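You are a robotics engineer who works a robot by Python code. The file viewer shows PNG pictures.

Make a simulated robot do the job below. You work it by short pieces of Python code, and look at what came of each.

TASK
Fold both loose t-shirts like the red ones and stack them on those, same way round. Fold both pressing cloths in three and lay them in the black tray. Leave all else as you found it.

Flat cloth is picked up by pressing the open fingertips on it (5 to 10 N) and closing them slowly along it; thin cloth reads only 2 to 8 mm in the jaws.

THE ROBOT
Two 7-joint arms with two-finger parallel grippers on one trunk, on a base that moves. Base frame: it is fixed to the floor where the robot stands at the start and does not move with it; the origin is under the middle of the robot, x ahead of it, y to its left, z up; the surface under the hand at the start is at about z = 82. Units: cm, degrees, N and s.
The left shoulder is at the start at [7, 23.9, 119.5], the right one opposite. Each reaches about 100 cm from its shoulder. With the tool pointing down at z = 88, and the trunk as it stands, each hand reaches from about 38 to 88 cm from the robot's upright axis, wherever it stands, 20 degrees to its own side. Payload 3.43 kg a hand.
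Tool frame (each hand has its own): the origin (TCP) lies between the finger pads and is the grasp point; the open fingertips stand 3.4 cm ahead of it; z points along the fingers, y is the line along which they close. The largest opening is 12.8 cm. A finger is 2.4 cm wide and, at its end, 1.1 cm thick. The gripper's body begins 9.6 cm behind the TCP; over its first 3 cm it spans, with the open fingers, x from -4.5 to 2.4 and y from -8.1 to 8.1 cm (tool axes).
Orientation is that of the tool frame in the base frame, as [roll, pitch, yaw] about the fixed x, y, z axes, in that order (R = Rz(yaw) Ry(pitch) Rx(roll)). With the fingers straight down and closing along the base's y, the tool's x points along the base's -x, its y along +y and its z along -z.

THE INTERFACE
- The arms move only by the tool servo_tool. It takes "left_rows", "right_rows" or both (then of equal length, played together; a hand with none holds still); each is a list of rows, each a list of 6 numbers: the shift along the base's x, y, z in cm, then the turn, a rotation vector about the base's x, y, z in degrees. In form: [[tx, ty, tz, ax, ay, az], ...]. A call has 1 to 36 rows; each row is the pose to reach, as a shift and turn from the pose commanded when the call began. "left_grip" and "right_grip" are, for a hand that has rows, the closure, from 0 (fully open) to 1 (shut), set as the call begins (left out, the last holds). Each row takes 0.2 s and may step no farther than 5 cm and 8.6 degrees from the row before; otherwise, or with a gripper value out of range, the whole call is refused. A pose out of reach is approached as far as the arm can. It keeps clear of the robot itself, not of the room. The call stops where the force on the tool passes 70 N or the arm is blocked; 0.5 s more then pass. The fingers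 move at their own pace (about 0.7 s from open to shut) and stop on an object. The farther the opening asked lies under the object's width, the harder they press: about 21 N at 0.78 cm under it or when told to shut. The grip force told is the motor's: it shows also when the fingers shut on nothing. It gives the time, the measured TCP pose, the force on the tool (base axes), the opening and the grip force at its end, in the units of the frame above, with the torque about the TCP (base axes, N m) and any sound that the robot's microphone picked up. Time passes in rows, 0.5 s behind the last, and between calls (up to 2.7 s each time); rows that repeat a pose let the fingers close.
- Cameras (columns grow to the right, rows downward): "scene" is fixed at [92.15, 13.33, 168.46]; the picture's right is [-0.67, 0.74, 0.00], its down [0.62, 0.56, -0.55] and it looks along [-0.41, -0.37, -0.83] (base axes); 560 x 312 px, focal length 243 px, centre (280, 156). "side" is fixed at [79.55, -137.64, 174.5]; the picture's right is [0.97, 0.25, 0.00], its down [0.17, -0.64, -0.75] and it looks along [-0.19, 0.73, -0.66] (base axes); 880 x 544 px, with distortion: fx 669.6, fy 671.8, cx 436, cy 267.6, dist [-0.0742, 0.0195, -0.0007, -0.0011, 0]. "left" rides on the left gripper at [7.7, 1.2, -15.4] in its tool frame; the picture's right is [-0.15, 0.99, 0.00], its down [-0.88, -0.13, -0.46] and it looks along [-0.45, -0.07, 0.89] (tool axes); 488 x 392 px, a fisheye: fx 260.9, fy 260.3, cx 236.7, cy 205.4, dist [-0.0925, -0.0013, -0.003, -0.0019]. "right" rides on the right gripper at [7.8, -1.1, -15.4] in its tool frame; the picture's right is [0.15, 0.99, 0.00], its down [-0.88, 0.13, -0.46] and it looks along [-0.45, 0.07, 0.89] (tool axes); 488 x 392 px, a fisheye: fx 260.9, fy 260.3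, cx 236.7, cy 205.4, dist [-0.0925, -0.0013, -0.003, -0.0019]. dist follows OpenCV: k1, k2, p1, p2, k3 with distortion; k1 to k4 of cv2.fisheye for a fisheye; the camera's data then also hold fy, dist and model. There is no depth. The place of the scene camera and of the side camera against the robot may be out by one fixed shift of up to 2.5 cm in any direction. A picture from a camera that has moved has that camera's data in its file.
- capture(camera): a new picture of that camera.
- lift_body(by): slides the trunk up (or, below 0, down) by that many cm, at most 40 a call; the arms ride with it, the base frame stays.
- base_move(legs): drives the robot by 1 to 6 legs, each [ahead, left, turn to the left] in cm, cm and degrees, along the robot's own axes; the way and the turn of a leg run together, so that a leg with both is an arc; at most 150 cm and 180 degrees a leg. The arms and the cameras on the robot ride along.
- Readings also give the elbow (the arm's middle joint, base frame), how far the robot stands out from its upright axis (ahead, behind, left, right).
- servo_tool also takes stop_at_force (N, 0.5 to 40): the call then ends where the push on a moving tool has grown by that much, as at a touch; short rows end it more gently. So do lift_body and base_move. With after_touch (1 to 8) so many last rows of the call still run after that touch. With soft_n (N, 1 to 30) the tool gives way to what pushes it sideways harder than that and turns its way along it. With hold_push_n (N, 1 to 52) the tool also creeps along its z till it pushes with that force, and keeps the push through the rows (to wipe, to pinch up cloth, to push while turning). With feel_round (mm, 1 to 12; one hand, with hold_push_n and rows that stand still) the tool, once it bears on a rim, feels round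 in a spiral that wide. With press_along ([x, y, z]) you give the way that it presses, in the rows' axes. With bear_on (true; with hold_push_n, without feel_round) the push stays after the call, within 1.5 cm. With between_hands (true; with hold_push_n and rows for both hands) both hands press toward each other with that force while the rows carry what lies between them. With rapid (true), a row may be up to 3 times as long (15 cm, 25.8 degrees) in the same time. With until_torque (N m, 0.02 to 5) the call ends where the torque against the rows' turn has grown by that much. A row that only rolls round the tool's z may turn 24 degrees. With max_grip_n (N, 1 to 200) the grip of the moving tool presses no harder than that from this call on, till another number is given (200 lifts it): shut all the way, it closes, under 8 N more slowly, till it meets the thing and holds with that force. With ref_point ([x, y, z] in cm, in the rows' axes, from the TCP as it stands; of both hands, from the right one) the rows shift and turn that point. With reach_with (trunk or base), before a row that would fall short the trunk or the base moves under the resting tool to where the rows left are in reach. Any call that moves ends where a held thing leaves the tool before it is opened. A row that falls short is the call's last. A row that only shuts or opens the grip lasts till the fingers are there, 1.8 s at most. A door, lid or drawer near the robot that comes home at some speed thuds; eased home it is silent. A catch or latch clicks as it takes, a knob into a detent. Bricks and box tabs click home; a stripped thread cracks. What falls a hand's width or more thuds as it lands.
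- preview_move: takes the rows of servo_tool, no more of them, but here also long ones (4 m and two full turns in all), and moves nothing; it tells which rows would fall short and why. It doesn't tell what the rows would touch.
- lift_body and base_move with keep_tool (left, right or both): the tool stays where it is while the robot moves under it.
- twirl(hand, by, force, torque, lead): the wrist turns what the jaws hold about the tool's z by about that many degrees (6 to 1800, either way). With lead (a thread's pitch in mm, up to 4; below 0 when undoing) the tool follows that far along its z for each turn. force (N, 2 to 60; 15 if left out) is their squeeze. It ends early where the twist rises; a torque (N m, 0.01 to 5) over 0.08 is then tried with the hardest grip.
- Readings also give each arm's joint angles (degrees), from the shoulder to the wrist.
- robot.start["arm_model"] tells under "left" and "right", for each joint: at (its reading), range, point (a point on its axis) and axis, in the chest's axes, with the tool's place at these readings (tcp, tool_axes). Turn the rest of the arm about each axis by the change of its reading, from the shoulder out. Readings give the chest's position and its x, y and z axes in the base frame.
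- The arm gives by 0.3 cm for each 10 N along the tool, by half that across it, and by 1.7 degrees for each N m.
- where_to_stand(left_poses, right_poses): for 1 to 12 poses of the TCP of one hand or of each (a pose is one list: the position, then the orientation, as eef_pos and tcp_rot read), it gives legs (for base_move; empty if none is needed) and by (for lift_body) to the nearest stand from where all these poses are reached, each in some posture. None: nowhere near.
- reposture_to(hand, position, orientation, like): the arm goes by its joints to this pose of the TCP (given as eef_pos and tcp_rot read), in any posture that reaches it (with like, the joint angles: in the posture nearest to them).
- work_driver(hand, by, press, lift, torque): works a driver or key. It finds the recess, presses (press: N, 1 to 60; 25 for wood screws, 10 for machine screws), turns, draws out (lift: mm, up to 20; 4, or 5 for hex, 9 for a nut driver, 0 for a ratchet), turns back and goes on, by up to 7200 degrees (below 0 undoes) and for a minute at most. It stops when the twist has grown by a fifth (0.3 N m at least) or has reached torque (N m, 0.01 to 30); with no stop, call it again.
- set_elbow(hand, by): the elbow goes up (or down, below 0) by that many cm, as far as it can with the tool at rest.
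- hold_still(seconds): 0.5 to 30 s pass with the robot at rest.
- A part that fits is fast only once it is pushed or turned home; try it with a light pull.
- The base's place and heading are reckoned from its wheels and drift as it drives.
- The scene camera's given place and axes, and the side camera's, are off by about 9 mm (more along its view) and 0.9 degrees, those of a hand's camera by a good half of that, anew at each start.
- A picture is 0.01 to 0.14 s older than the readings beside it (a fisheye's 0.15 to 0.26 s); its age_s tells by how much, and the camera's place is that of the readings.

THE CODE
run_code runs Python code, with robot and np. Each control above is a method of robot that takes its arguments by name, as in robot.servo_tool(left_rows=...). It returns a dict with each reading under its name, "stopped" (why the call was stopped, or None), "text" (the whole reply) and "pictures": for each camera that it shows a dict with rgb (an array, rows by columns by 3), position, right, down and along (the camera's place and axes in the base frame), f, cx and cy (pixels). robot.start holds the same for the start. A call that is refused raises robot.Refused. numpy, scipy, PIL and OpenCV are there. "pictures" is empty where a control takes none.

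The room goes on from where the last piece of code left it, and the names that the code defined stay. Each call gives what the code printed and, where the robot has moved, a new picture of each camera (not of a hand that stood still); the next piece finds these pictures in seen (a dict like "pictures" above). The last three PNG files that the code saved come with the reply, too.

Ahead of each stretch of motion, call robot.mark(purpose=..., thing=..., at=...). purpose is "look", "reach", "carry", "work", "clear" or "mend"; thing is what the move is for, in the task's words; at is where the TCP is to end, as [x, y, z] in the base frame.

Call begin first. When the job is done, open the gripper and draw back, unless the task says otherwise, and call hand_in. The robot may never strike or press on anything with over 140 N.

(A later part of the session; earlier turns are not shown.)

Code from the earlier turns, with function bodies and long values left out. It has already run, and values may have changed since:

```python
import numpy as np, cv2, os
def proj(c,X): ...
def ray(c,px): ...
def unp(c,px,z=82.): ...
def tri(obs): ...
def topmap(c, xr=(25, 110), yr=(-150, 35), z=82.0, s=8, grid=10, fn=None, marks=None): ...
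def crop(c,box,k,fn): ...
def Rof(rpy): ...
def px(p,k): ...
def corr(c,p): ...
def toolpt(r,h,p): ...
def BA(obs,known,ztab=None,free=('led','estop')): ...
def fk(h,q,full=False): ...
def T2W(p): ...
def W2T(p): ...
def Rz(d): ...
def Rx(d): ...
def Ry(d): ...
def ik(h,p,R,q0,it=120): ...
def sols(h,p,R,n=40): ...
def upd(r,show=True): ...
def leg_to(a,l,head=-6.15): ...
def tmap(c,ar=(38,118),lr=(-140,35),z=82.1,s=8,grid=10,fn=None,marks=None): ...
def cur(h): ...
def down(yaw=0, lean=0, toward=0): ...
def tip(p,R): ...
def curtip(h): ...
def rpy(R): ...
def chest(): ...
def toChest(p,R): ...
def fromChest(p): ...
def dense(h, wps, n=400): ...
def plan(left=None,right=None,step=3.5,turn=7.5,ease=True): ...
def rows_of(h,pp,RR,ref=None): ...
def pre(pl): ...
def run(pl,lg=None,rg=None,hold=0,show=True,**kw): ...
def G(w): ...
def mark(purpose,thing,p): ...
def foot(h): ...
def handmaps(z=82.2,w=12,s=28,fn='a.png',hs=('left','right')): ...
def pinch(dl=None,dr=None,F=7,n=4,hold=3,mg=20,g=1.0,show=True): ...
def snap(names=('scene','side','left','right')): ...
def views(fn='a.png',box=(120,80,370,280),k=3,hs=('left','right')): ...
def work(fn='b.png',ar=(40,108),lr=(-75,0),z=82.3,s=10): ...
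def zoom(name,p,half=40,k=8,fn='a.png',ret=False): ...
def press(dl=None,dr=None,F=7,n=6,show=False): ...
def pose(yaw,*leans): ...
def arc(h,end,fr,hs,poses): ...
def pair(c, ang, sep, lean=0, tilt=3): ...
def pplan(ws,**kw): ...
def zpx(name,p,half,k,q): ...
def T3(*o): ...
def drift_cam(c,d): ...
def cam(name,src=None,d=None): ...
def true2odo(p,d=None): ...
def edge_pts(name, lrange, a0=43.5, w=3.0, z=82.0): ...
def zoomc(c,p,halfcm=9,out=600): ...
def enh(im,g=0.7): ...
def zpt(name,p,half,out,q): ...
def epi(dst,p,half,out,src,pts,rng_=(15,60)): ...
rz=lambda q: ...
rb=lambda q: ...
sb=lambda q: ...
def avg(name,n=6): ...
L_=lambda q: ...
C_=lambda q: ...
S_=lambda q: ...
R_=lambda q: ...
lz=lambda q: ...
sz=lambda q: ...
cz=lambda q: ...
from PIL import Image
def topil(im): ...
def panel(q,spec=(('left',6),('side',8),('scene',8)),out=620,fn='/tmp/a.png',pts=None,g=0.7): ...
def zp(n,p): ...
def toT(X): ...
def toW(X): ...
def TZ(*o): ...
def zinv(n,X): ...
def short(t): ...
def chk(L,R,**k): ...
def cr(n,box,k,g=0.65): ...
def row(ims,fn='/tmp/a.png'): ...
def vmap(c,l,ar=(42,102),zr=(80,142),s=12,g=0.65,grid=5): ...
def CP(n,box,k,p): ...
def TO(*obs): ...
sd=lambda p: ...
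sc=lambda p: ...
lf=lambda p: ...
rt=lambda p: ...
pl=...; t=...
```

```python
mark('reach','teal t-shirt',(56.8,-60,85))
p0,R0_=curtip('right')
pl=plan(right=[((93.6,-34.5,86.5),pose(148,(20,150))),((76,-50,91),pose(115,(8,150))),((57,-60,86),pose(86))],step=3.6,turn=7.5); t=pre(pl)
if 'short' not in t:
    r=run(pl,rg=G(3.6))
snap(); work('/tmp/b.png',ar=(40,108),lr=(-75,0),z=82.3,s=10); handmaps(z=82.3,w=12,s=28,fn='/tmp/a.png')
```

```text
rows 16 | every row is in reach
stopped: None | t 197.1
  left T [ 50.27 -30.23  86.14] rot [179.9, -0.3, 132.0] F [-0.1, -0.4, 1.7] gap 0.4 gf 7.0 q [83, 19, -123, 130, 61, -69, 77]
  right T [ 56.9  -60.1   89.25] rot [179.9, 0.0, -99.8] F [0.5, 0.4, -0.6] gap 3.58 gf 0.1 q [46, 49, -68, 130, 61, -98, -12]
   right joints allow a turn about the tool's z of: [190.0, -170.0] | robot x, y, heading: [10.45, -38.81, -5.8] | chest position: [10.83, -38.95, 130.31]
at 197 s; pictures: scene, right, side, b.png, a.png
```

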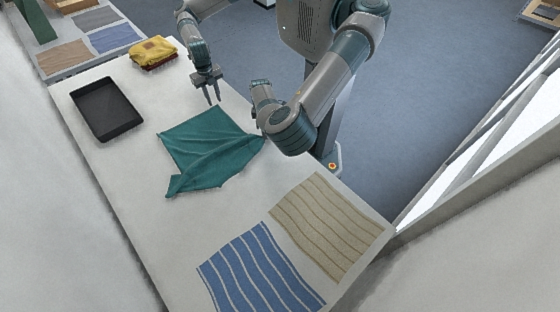

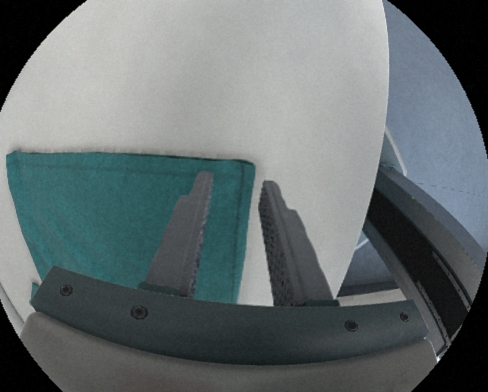

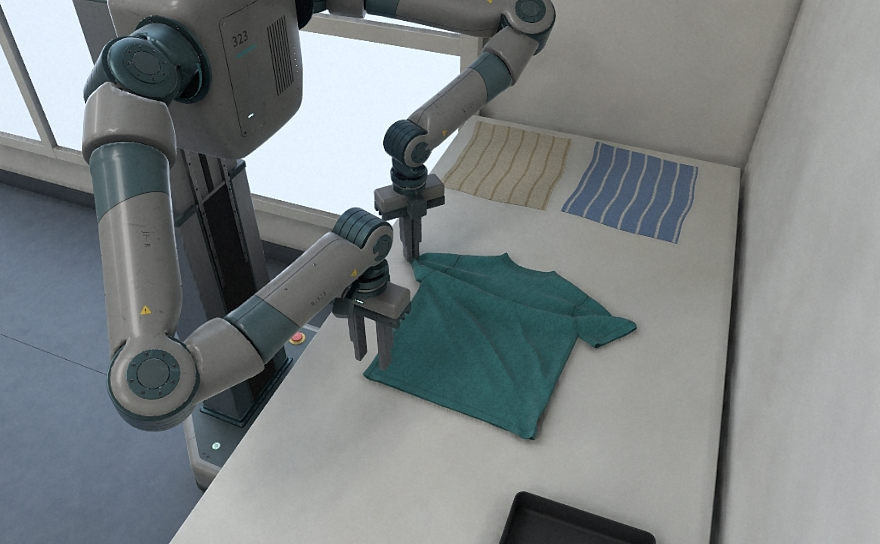

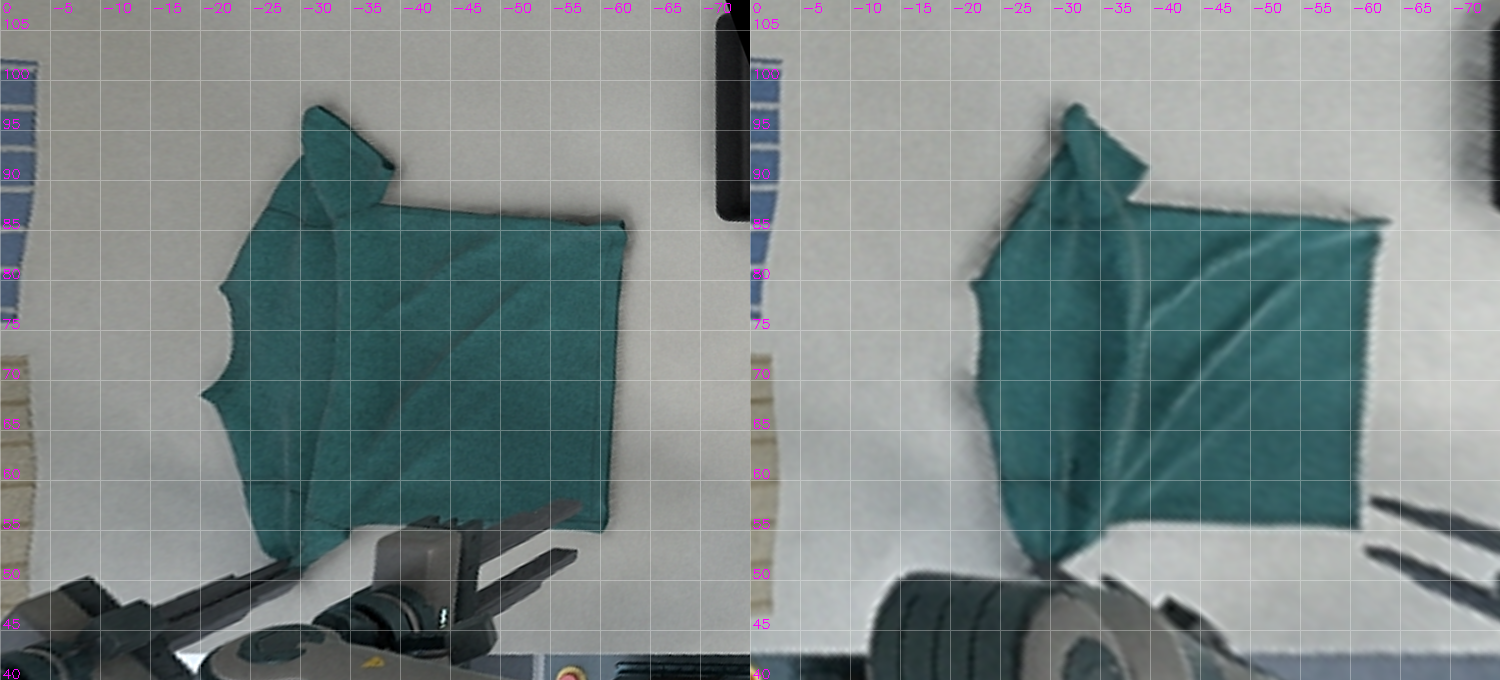

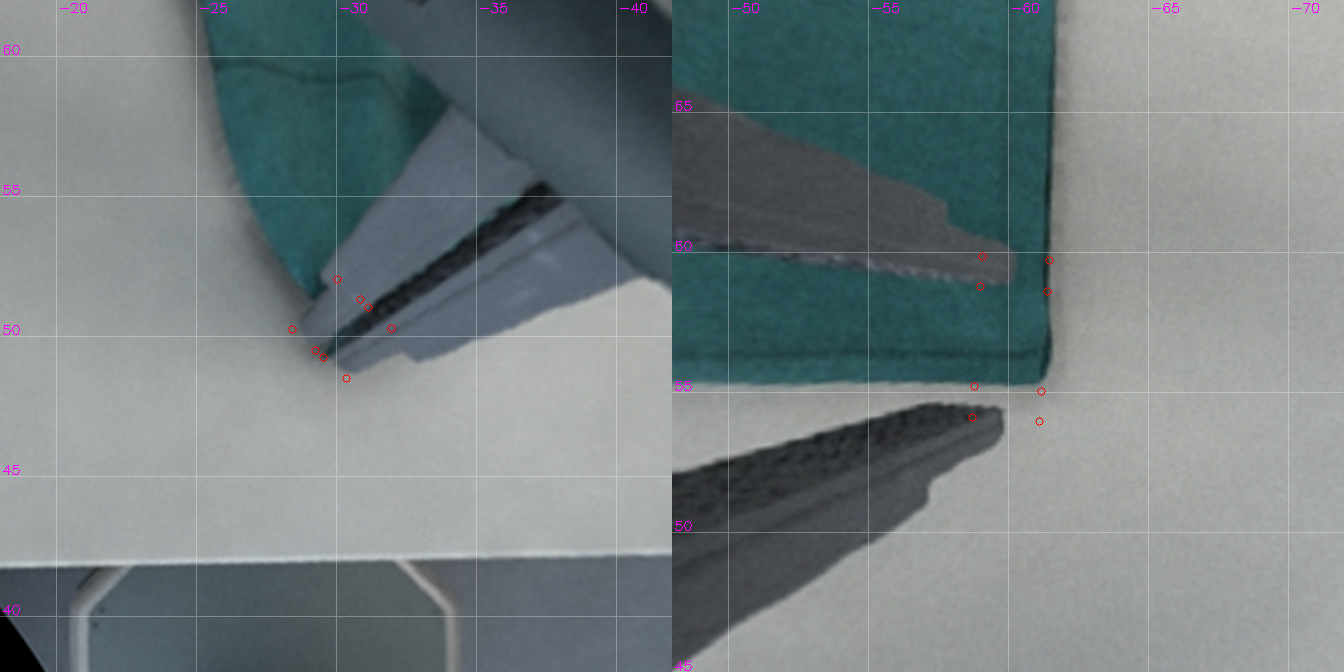

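```python
mark('reach','teal t-shirt',(57.35,-59.8,82.4))
pl=plan(right=[((57.35,-59.8,83.4),pose(89))],step=1.5,turn=5)
r=run(pl,show=False)
r=press(None,(0,0,0),F=7,n=7,show=True)
r=pinch(None,(1.2,0,0),F=7,n=4,hold=2,mg=200)
# left: lay the cuff corner where it belongs, let go, go over the collar
mark('work','teal t-shirt',(50.0,-27.0,83))
pl=plan(left=[((50.0,-27.0,83.0),pose(-50))],step=1.2,turn=5); r=run(pl,show=False)
mark('reach','teal t-shirt',(74,-25,85))
pl=plan(left=[((48.6,-27.8,83.3),pose(-52)),((48.8,-27.8,87),pose(-55))],step=1.3,turn=5); t=pre(pl)
r=run(pl,lg=G(2.6),show=False)
pl=plan(left=[((60,-26.5,90),pose(-72)),((74,-24.8,86.2),pose(-95))],step=3.5,turn=7.5); t=pre(pl)
if 'short' not in t: r=run(pl,lg=G(11))
snap(); work('/tmp/b.png',ar=(40,108),lr=(-75,0),z=82.3,s=10); handmaps(z=82.3,w=16,s=22,fn='/tmp/a.png')
```

```text
stopped: None | t 199.8
  left T [ 50.25 -30.23  86.14] rot [179.9, -0.3, 132.0] F [0.3, -0.5, 1.4] gap 0.4 gf 6.9 q [83, 19, -123, 130, 61, -69, 77]
  right T [ 57.42 -59.74  85.83] rot [-179.7, -0.3, -97.4] F [-0.3, -0.5, 7.6] gap 3.57 gf 0.1 q [44, 48, -70, 127, 56, -94, -16]
   right joints allow a turn about the tool's z of: [200.0, -170.0] | robot x, y, heading: [10.45, -38.81, -5.8] | chest position: [10.76, -38.93, 130.33]
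stopped: None | t 201.2
  left T [ 50.25 -30.21  86.15] rot [179.9, -0.3, 132.0] F [-0.1, -0.4, 1.6] gap 0.4 gf 7.1 q [83, 19, -123, 130, 61, -69, 77]
  right T [ 58.55 -59.72  85.85] rot [179.9, -0.2, -97.3] F [-2.4, 0.5, 8.0] gap 0.61 gf 2.8 q [45, 47, -70, 125, 57, -94, -18]
   right joints allow a turn about the tool's z of: [200.0, -160.0] | robot x, y, heading: [10.45, -38.8, -5.8] | chest position: [10.76, -38.91, 130.32]
rows 6 | every row is in reach
rows 9 | every row is in reach
stopped: None | t 207.3
  left T [ 74.   -24.81  89.63] rot [179.9, -0.1, 79.0] F [0.3, 0.2, -0.3] gap 11.0 gf 0.1 q [95, 22, -126, 97, 91, -56, -23]
  right T [ 58.57 -59.71  85.84] rot [180.0, -0.2, -97.3] F [-1.3, 0.1, 8.1] gap 0.61 gf 3.1 q [45, 47, -70, 125, 57, -94, -18]
   left joints allow a turn about the tool's z of: [140.0, -200.0] | robot x, y, heading: [10.45, -38.81, -5.8] | chest position: [10.81, -38.89, 130.29]
at 207 s; pictures: scene, right, left, side, b.png, a.png
```

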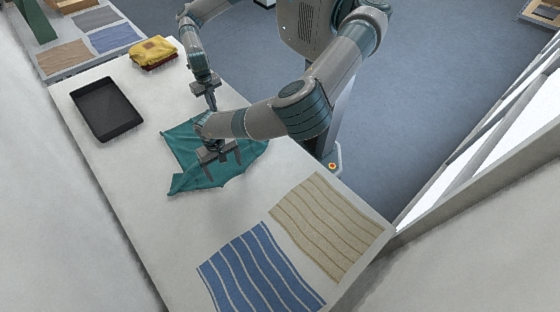

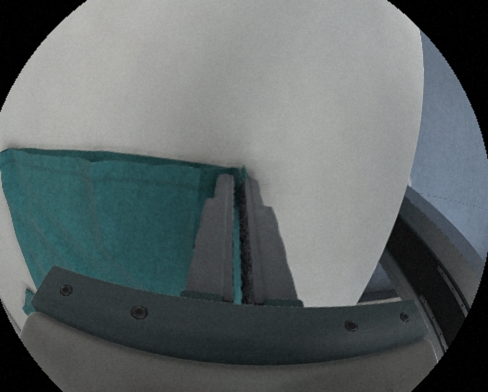

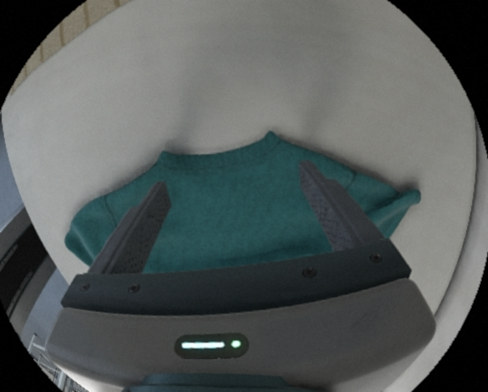

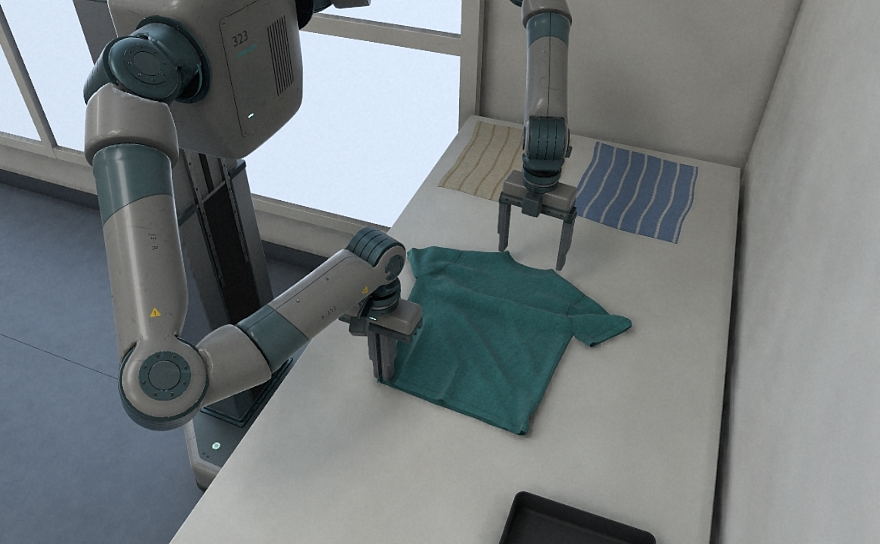

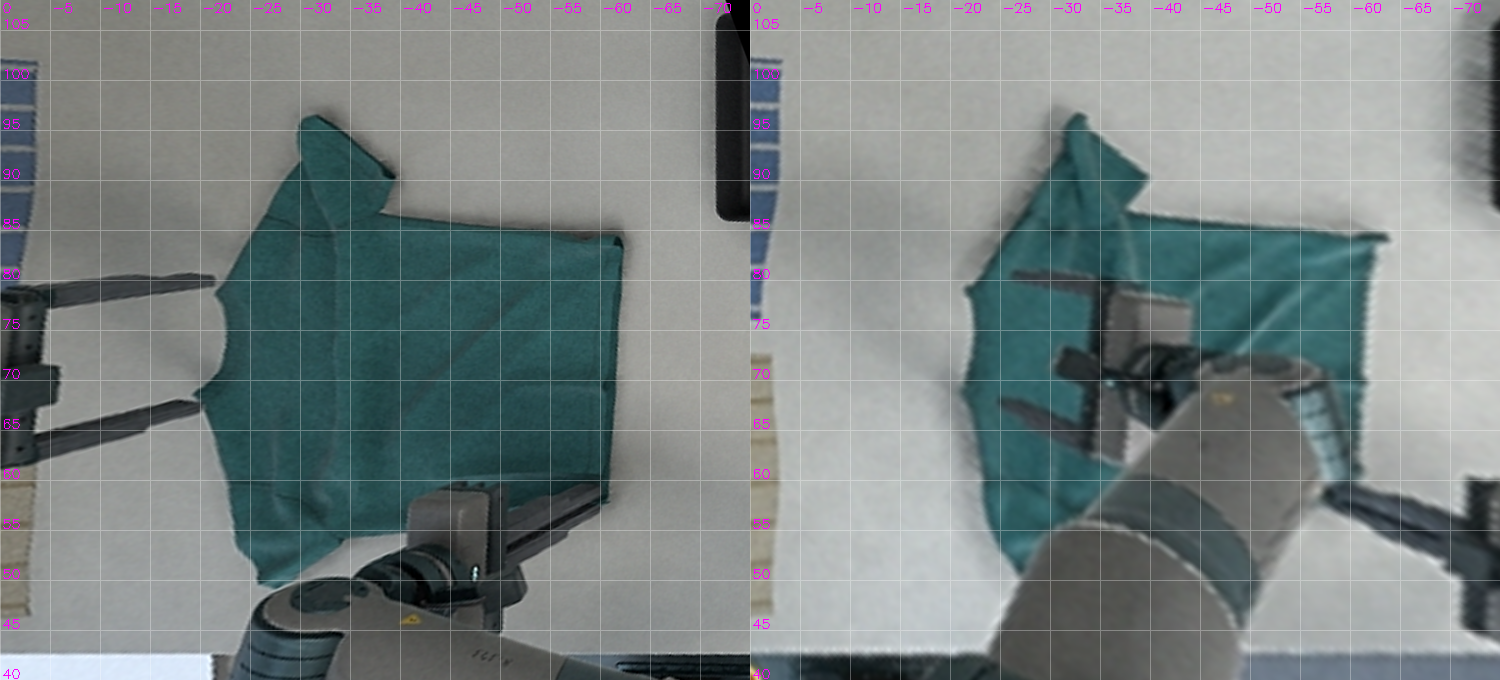

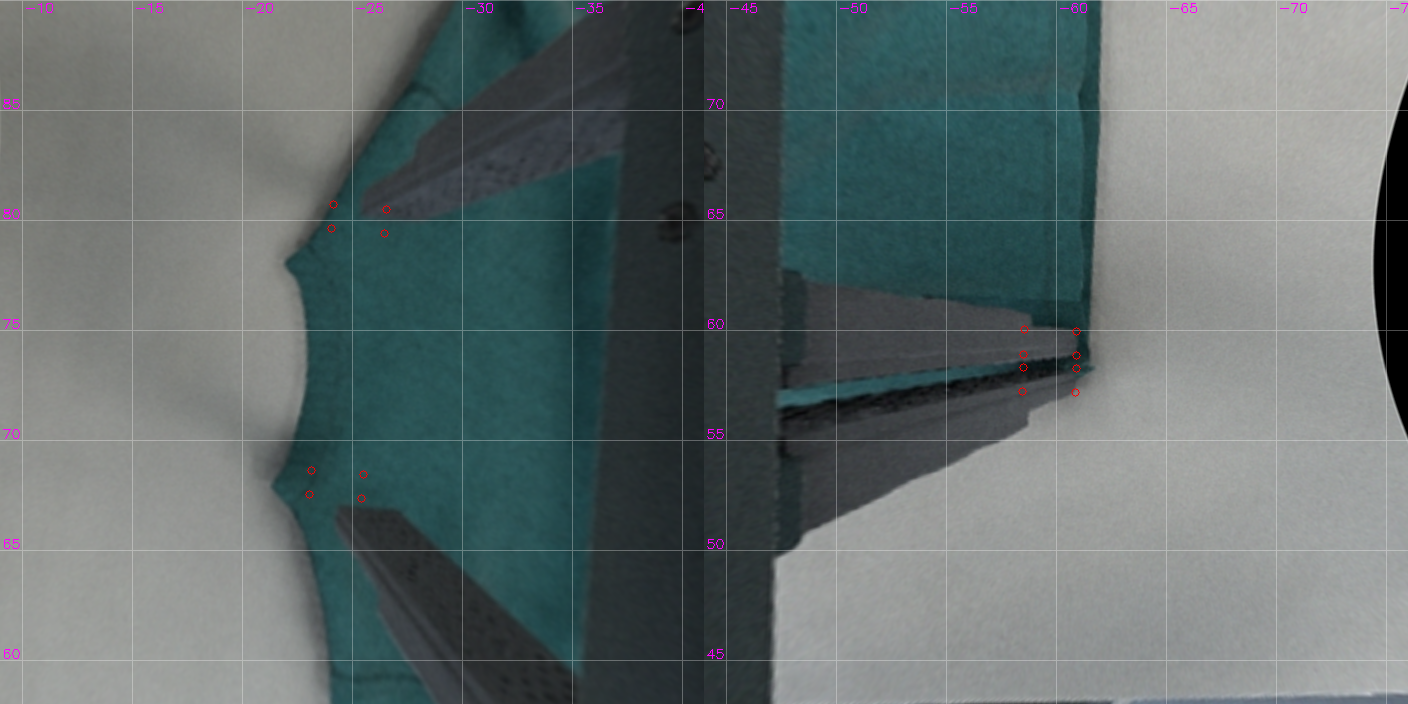

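```python
mark('work','teal t-shirt',(73.0,-20.8,82.3))
pl=plan(left=[((73.1,-25.0,83.0),pose(-94))],step=1.6,turn=5); r=run(pl,show=False)
r=press((0,0,0),None,F=4,n=5,show=True)
p0,_=curtip('left')
pl=plan(left=[((73.0,-20.8,p0[2]),pose(-92))],step=0.8,turn=4)
r=run(pl,hold_push_n=4)
snap(); work('/tmp/b.png',ar=(40,108),lr=(-75,0),z=82.3,s=10)
```

```text
stopped: None | t 210.0
  left T [ 73.1  -25.01  85.72] rot [179.9, -0.2, 79.4] F [-0.2, -0.3, 1.4] gap 11.0 gf 0.1 q [90, 23, -124, 96, 85, -56, -20]
  right T [ 58.57 -59.71  85.84] rot [180.0, -0.2, -97.3] F [-1.1, -0.1, 8.0] gap 0.61 gf 3.0 q [45, 47, -70, 125, 57, -94, -18]
   left joints allow a turn about the tool's z of: [150.0, -190.0] | robot x, y, heading: [10.45, -38.81, -5.8] | chest position: [10.82, -38.9, 130.43]
stopped: None | t 211.8
  left T [ 73.05 -20.9   85.63] rot [180.0, 0.2, 82.0] F [-0.7, -1.9, 4.0] gap 11.0 gf 0.0 q [90, 28, -124, 97, 85, -56, -21]
  right T [ 58.57 -59.71  85.84] rot [-179.9, -0.2, -97.3] F [-1.0, 0.3, 8.3] gap 0.61 gf 2.8 q [45, 47, -70, 125, 57, -94, -18]
   left joints allow a turn about the tool's z of: [150.0, -190.0] | robot x, y, heading: [10.45, -38.81, -5.8] | chest position: [10.77, -38.89, 130.43]
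at 212 s; pictures: scene, left, side, b.png
```

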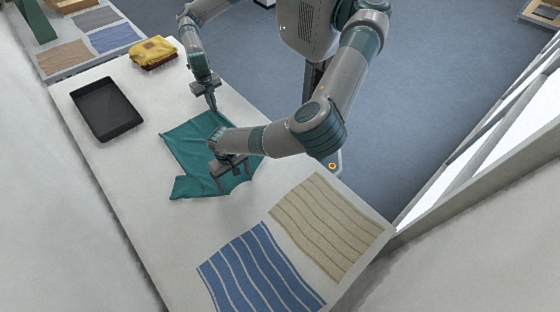

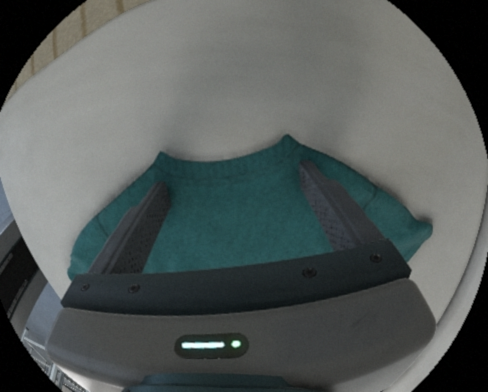

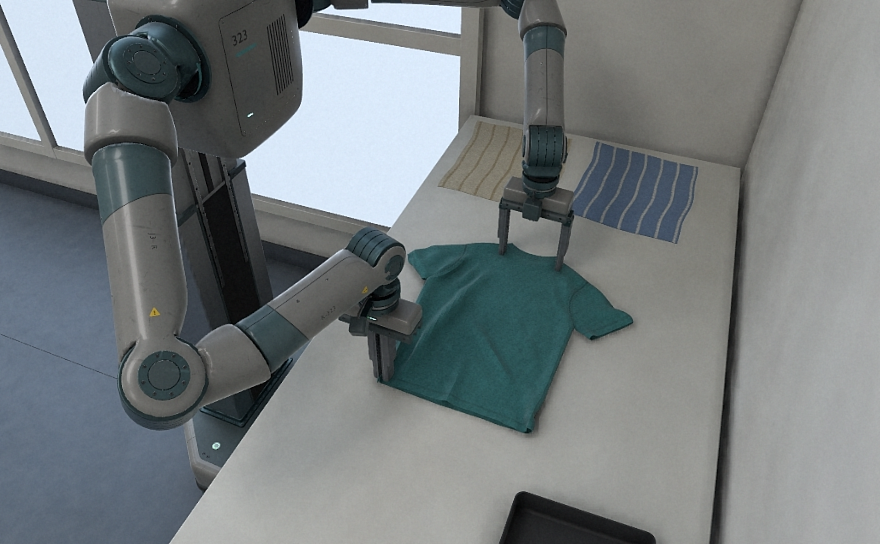

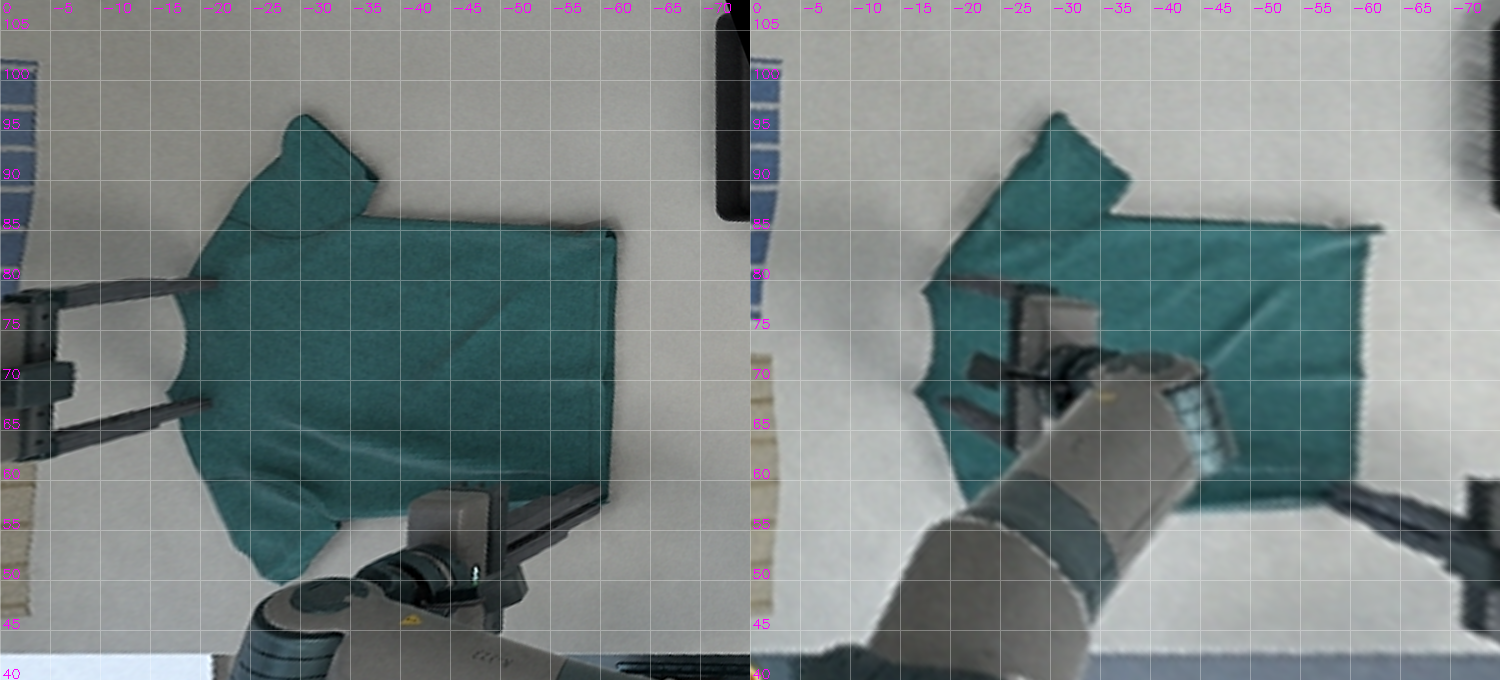

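```python
avg('side',8)
def tm(c,ar,lr,z=82.3,s=18,g=0.6,grid=5,marks=None):
    tmap(c,ar=ar,lr=lr,z=z,s=s,grid=grid,fn='/tmp/_t.png',marks=marks)
    im=Image.open('/tmp/_t.png').convert('RGB'); a=np.asarray(im)/255.
    os.remove('/tmp/_t.png')
    return Image.fromarray((255*a**g).astype(np.uint8))
row([tm(cam('side'),(45,100),(-66,-13),s=20,g=0.7)])
row([tm(cam('left'),(45,100),(-45,-13),s=16,g=0.6),tm(cam('right'),(45,100),(-66,-30),s=16,g=0.6)],'/tmp/b.png')
```

```text
at 212 s; pictures: a.png, b.png
```

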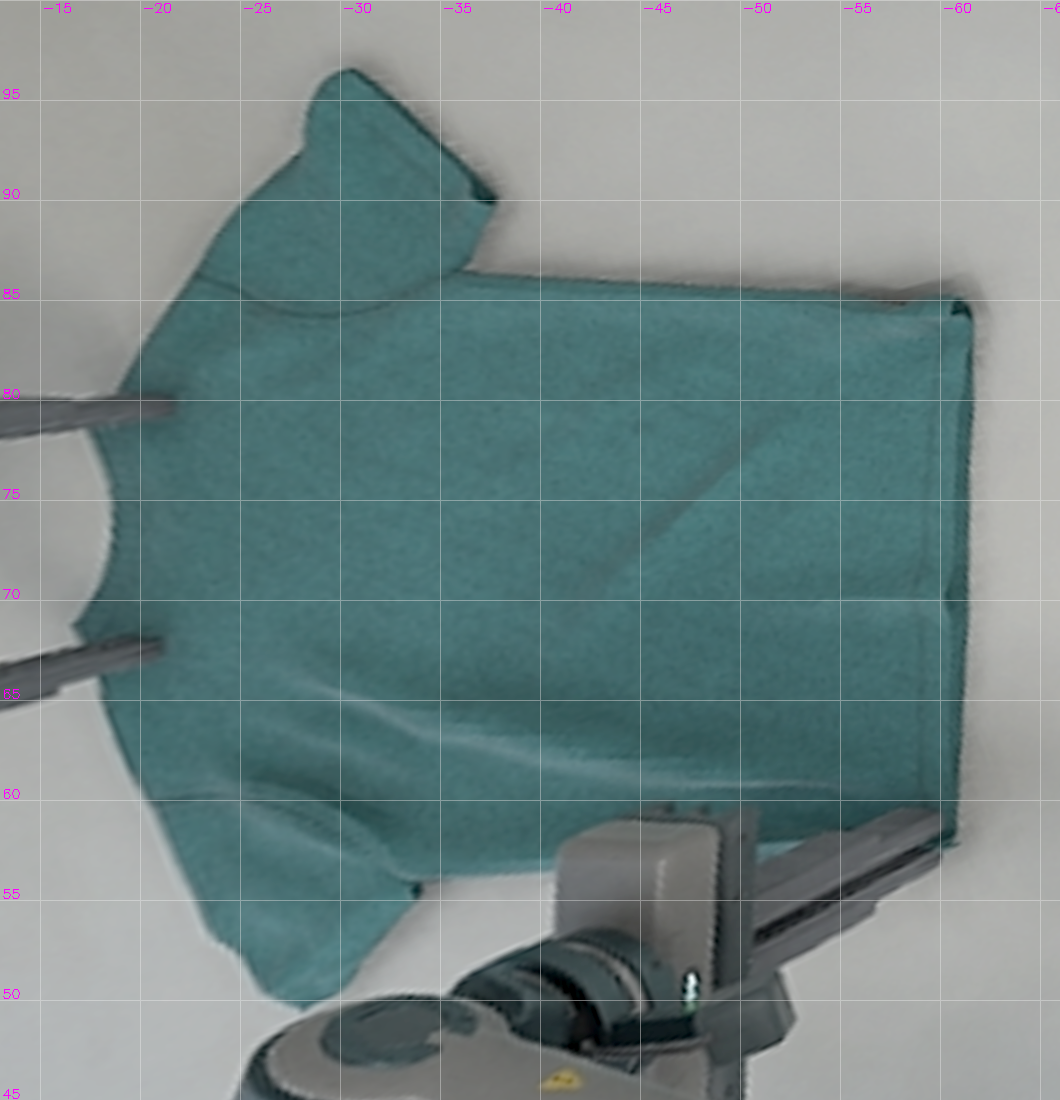

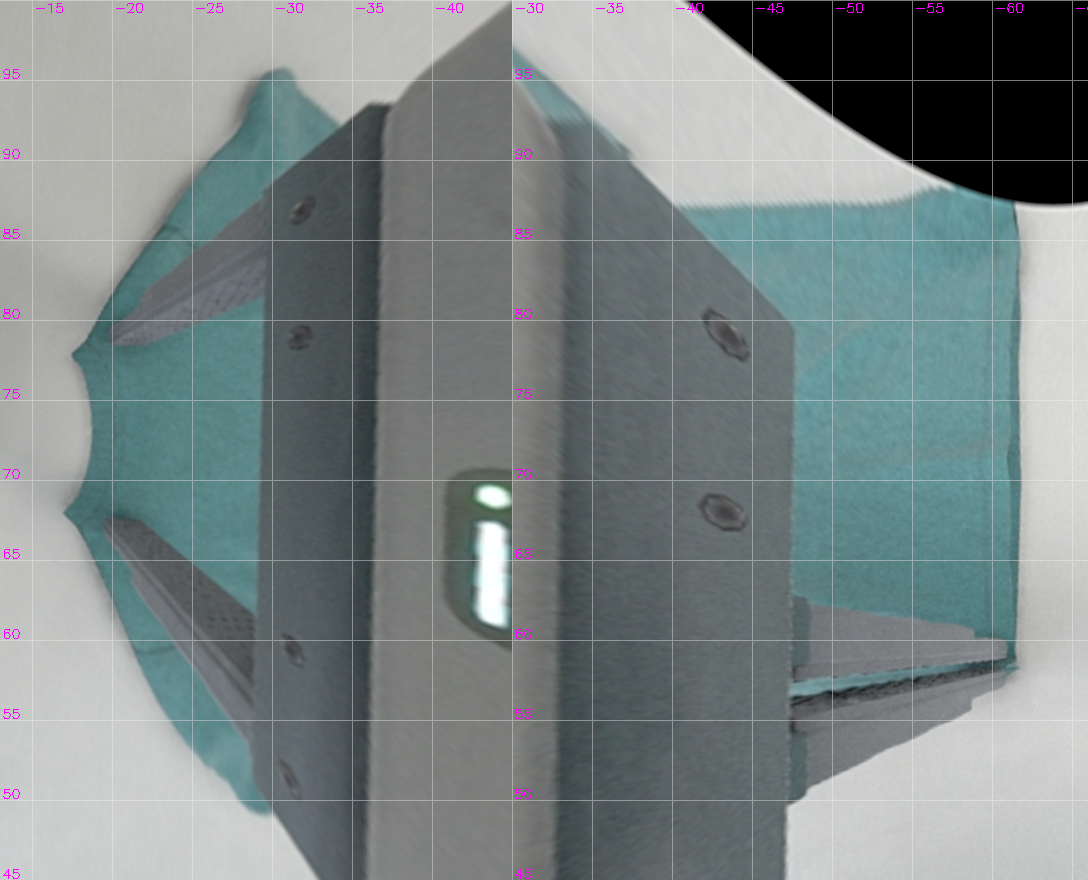

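```python
p0,_=curtip('left')
mark('work','teal t-shirt',(71.4,-20.8,82.3))
pl=plan(left=[((71.4,-20.8,p0[2]),pose(-89))],step=0.7,turn=2)
r=run(pl,hold_push_n=4,show=False)
mark('reach','teal t-shirt',(52.6,-30.3,85))
pl=plan(left=[((71.2,-21,84.5),pose(-88)),((62,-26,88.5),pose(-68)),((52.6,-30.0,86),pose(-48))],step=3.0,turn=7.5); t=pre(pl)
if 'short' not in t:
    # lift first with the fingers as they are, narrowing them once clear
    r=run(plan(left=[((71.2,-21,84.3),pose(-88))],step=1.2,turn=5),show=False)
    pl=plan(left=[((62,-26,88.5),pose(-68)),((52.6,-30.0,86),pose(-48))],step=3.0,turn=7.5)
    r=run(pl,lg=G(3.4))
snap(); avg('side',6)
row([tm(cam('side'),(42,100),(-66,-13),s=16,g=0.7),tm(cam('left'),(42,66),(-43,-19),s=36,g=0.6)])
```

```text
rows 10 | every row is in reach
stopped: None | t 216.7
  left T [ 52.66 -30.02  89.4 ] rot [179.9, 0.0, 126.1] F [0.5, -0.4, 0.2] gap 3.46 gf 0.0 q [86, 21, -120, 130, 66, -69, 66]
  right T [ 58.57 -59.71  85.84] rot [180.0, -0.2, -97.3] F [-1.2, 0.8, 8.2] gap 0.61 gf 2.9 q [45, 47, -70, 124, 57, -94, -18]
   left joints allow a turn about the tool's z of: [250.0, -130.0] | robot x, y, heading: [10.45, -38.81, -5.8] | chest position: [10.77, -38.91, 130.58]
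at 217 s; pictures: scene, left, side, a.png
```

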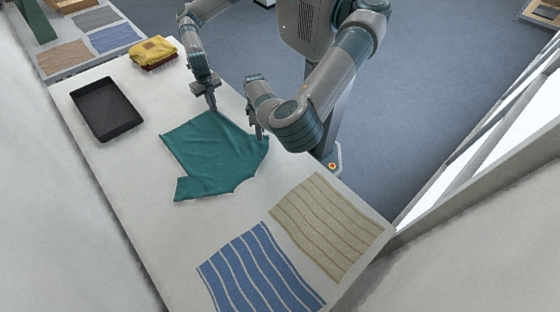

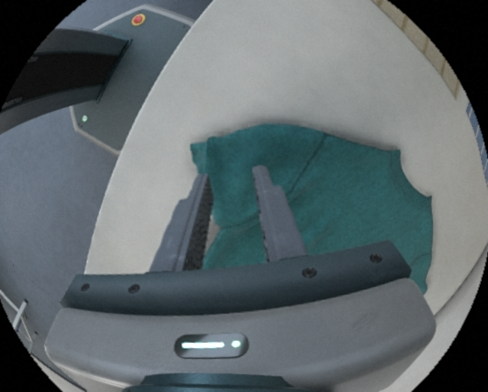

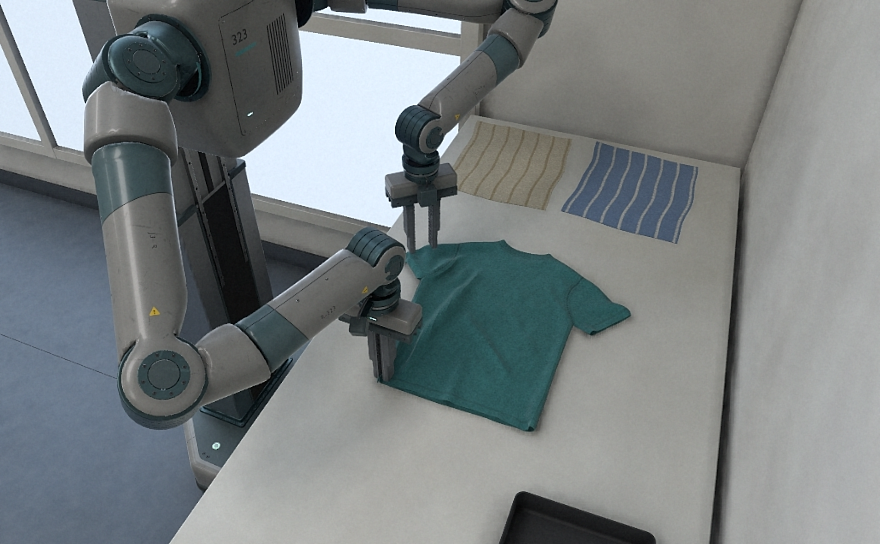

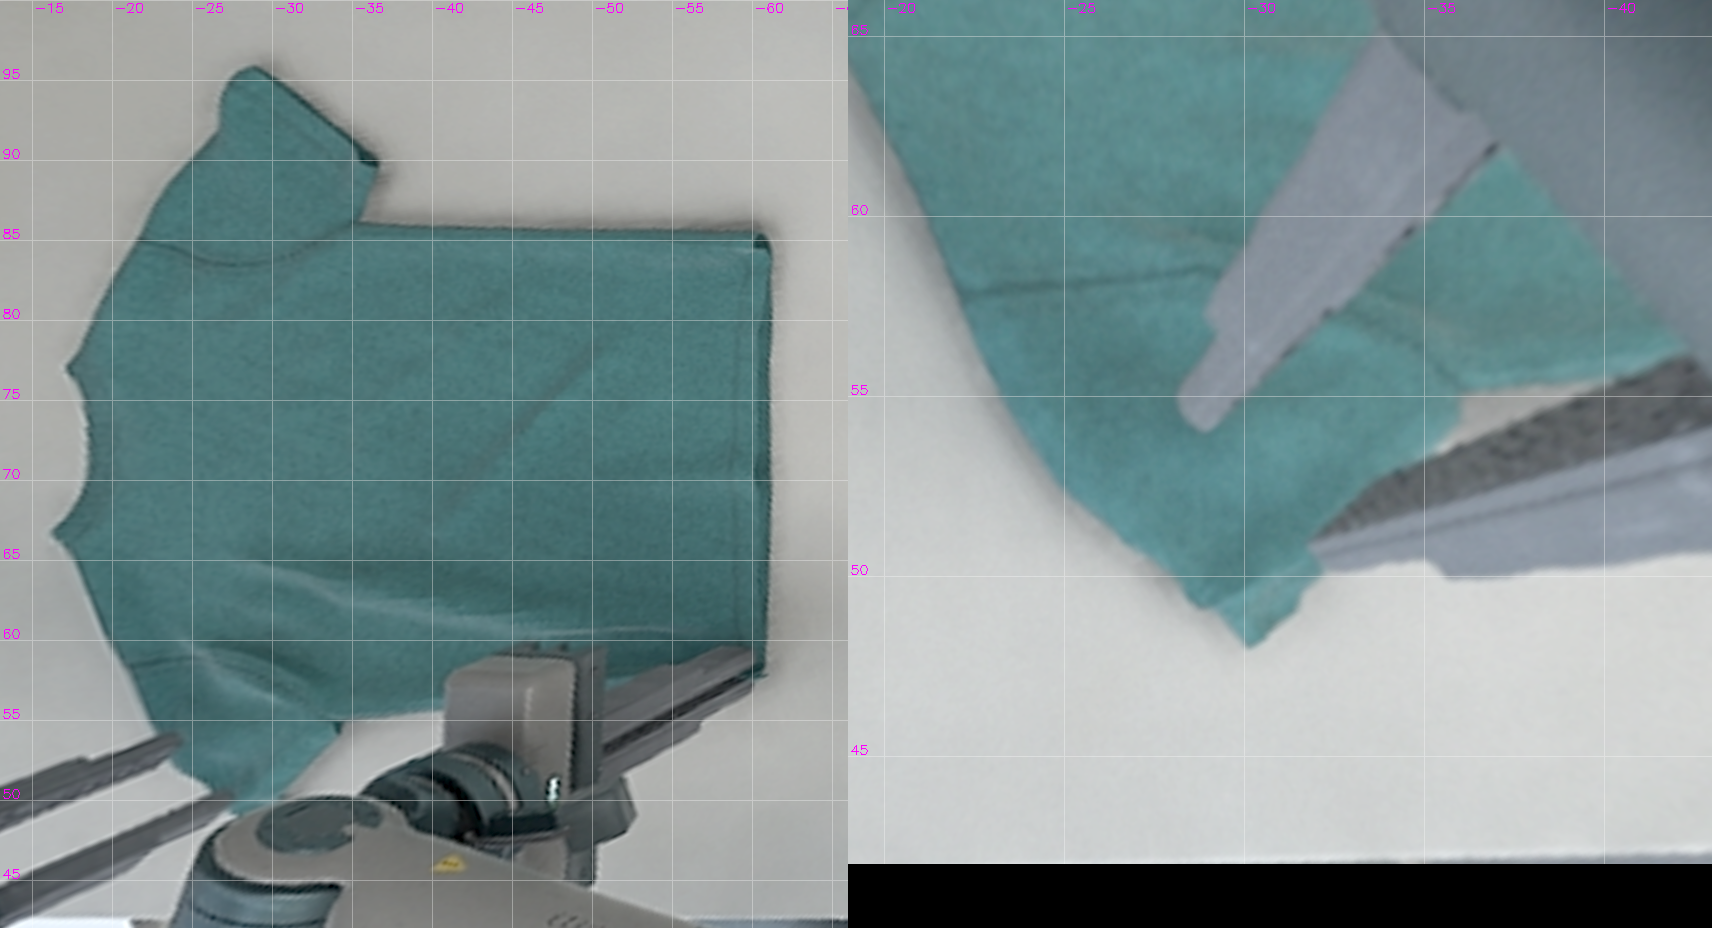

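```python
mark('reach','teal t-shirt',(50.4,-29.75,82.3))
pl=plan(left=[((50.4,-29.75,83.3),pose(-45))],step=1.5,turn=5); r=run(pl,show=False)
r=press((0,0,0),None,F=7,n=7,show=True)
snap(); handmaps(z=82.3,w=8,s=40,fn='/tmp/a.png')
```

```text
stopped: None | t 219.4
  left T [ 50.34 -29.77  85.64] rot [179.8, 0.1, 128.6] F [0.3, -0.1, 5.5] gap 3.38 gf 0.0 q [81, 21, -122, 130, 59, -70, 72]
  right T [ 58.57 -59.71  85.85] rot [180.0, -0.2, -97.3] F [-0.9, 0.4, 7.6] gap 0.61 gf 2.8 q [45, 47, -70, 124, 57, -94, -18]
   left joints allow a turn about the tool's z of: [260.0, -130.0] | robot x, y, heading: [10.45, -38.81, -5.8] | chest position: [10.74, -38.9, 130.59]
at 219 s; pictures: scene, left, side, a.png
```

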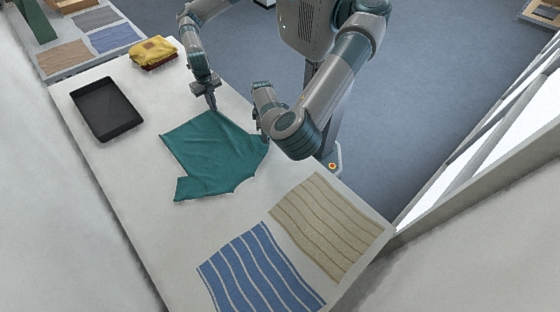

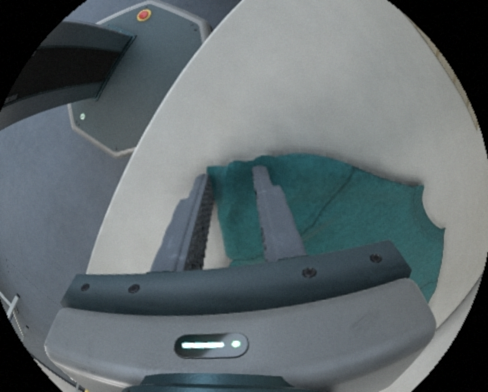

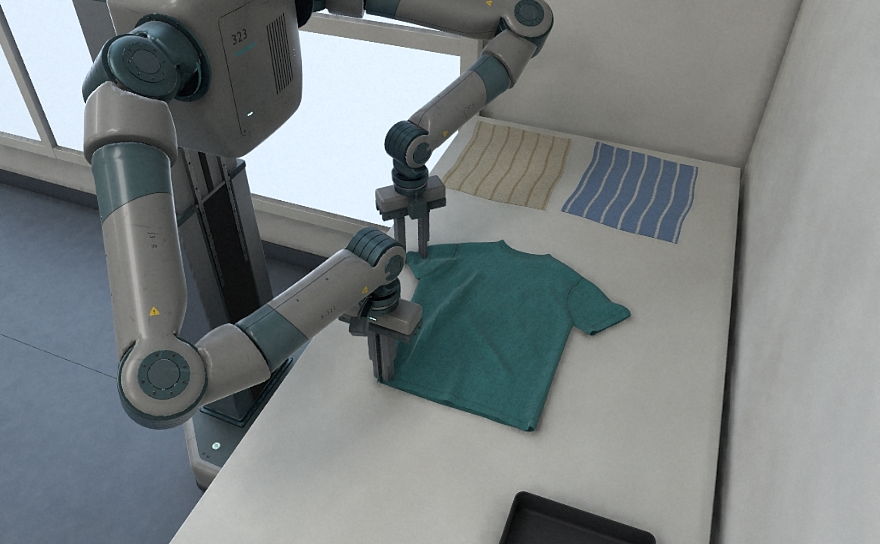

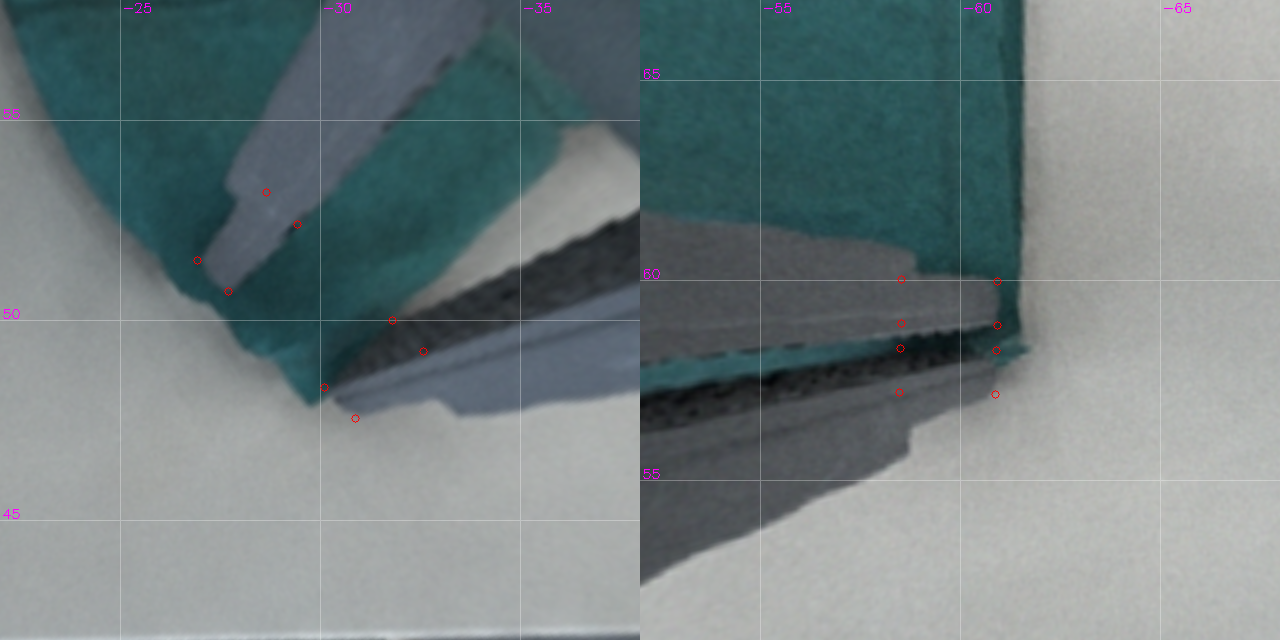

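```python
r=pinch((0.8,0.8,0),None,F=7,n=4,hold=3,mg=200)
snap(); views('/tmp/a.png')
L=[((51.4,-28.3,84.6),pose(-54,(6,10))),((54.5,-27.8,88.6),pose(-70,(20,5))),((61.5,-27.6,91.0),pose(-92,(34,-5))),((69,-27.6,88.6),pose(-112,(43,-20))),((72.9,-27.6,84.8),pose(-118,(45,-28)))]
R=[((58.7,-59.8,83.4),pose(89,(8,0))),((59.3,-59.8,84.6),pose(89,(22,0))),((60.8,-59.8,85.4),pose(89,(35,0))),((62.3,-59.8,85.2),pose(89,(44,0))),((63.2,-59.8,84.5),pose(89,(47,0)))]
pl,t=chk(L,R,step=2.2,turn=7); print(t)
```

```text
stopped: None | t 221.0
  left T [ 51.1  -29.05  85.64] rot [-179.9, 0.2, 128.5] F [-1.5, -1.4, 7.0] gap 0.55 gf 3.8 q [81, 22, -122, 129, 60, -69, 70]
  right T [ 58.57 -59.72  85.84] rot [-179.9, -0.1, -97.3] F [-0.5, 0.6, 8.3] gap 0.61 gf 2.8 q [45, 47, -70, 124, 57, -94, -18]
   left joints allow a turn about the tool's z of: [260.0, -130.0] | robot x, y, heading: [10.45, -38.81, -5.8] | chest position: [10.71, -38.92, 130.58]
OK
at 221 s; pictures: scene, left, side, a.png
```

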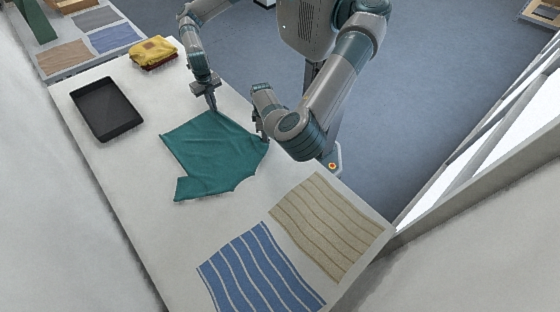

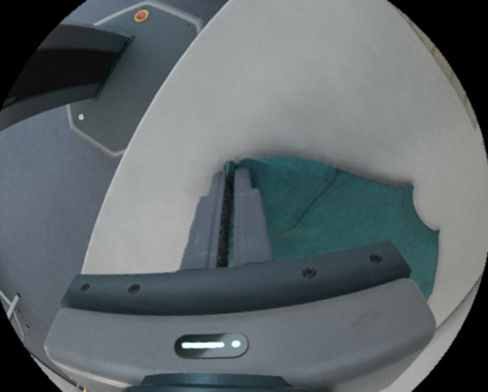

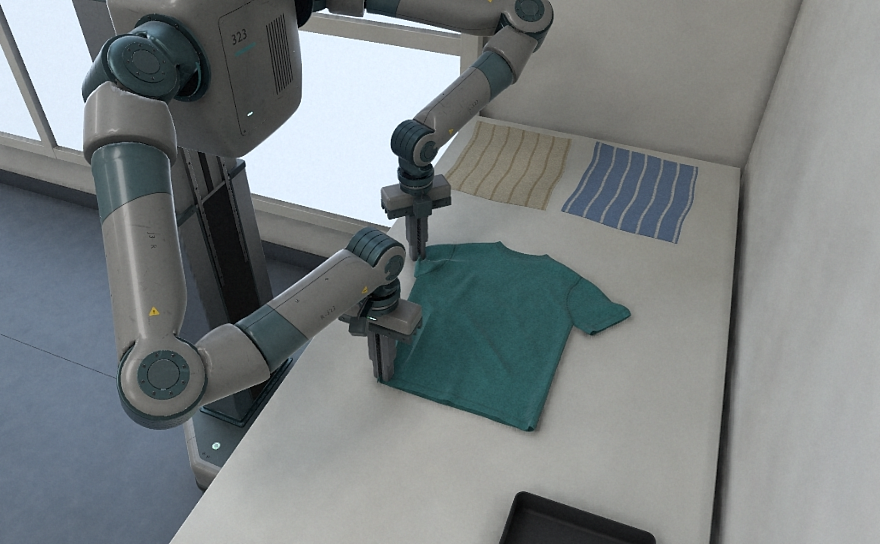

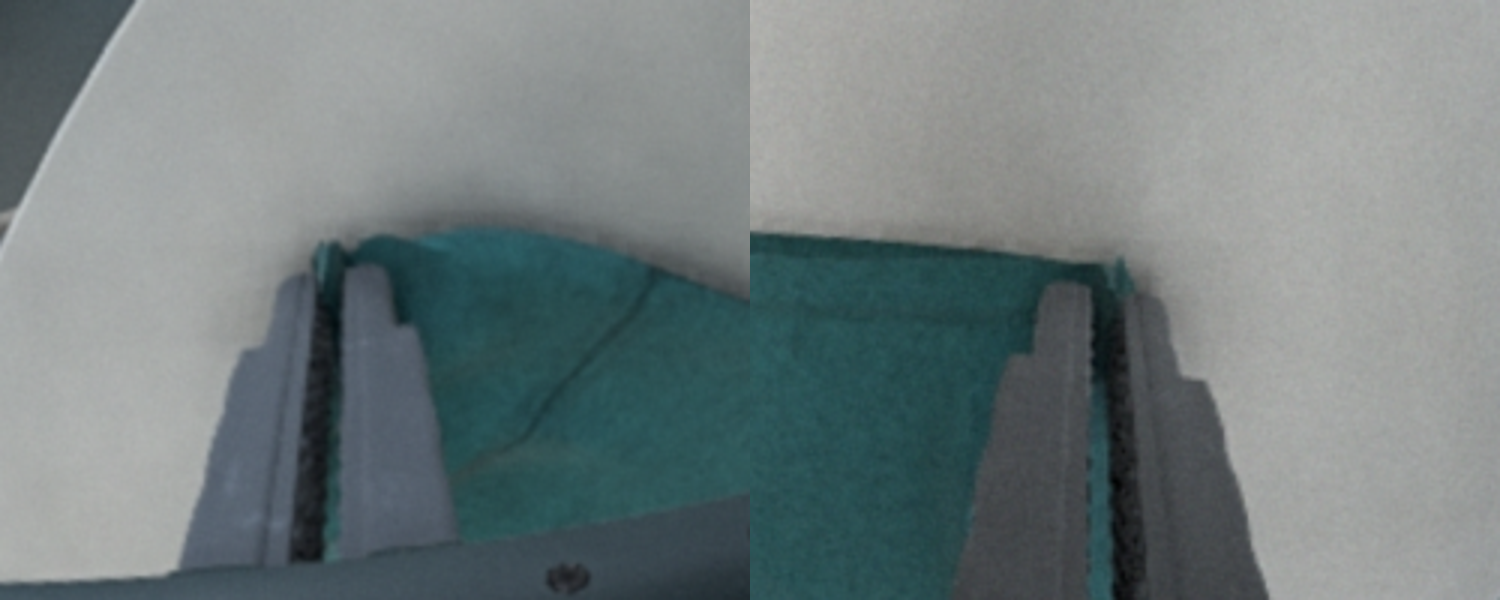

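```python
mark('work','teal t-shirt',L[-1][0])
r=run(pl,lg=1.0,rg=1.0)
snap(); avg('side',6)
row([tm(cam('side'),(48,100),(-66,-13),s=16,g=0.7),tm(cam('scene'),(48,100),(-66,-13),s=16,g=0.7)])
```

```text
stopped: None | t 224.9
  left T [ 75.41 -28.77  86.92] rot [-135.0, -0.1, 56.2] F [0.6, -1.1, 0.2] gap 0.49 gf 2.3 q [71, -13, -119, 11, 109, -112, -93]
  right T [ 65.74 -59.79  86.61] rot [133.1, -0.8, -97.0] F [0.5, 1.1, 0.3] gap 0.4 gf 21.0 q [68, 29, -94, 70, 108, -105, -46]
   left joints allow a turn about the tool's z of: [10.0, 0.0] | right joints allow a turn about the tool's z of: [230.0, -120.0] | robot x, y, heading: [10.45, -38.8, -5.8] | chest position: [11.01, -38.97, 130.39]
at 225 s; pictures: scene, right, left, side, a.png
```

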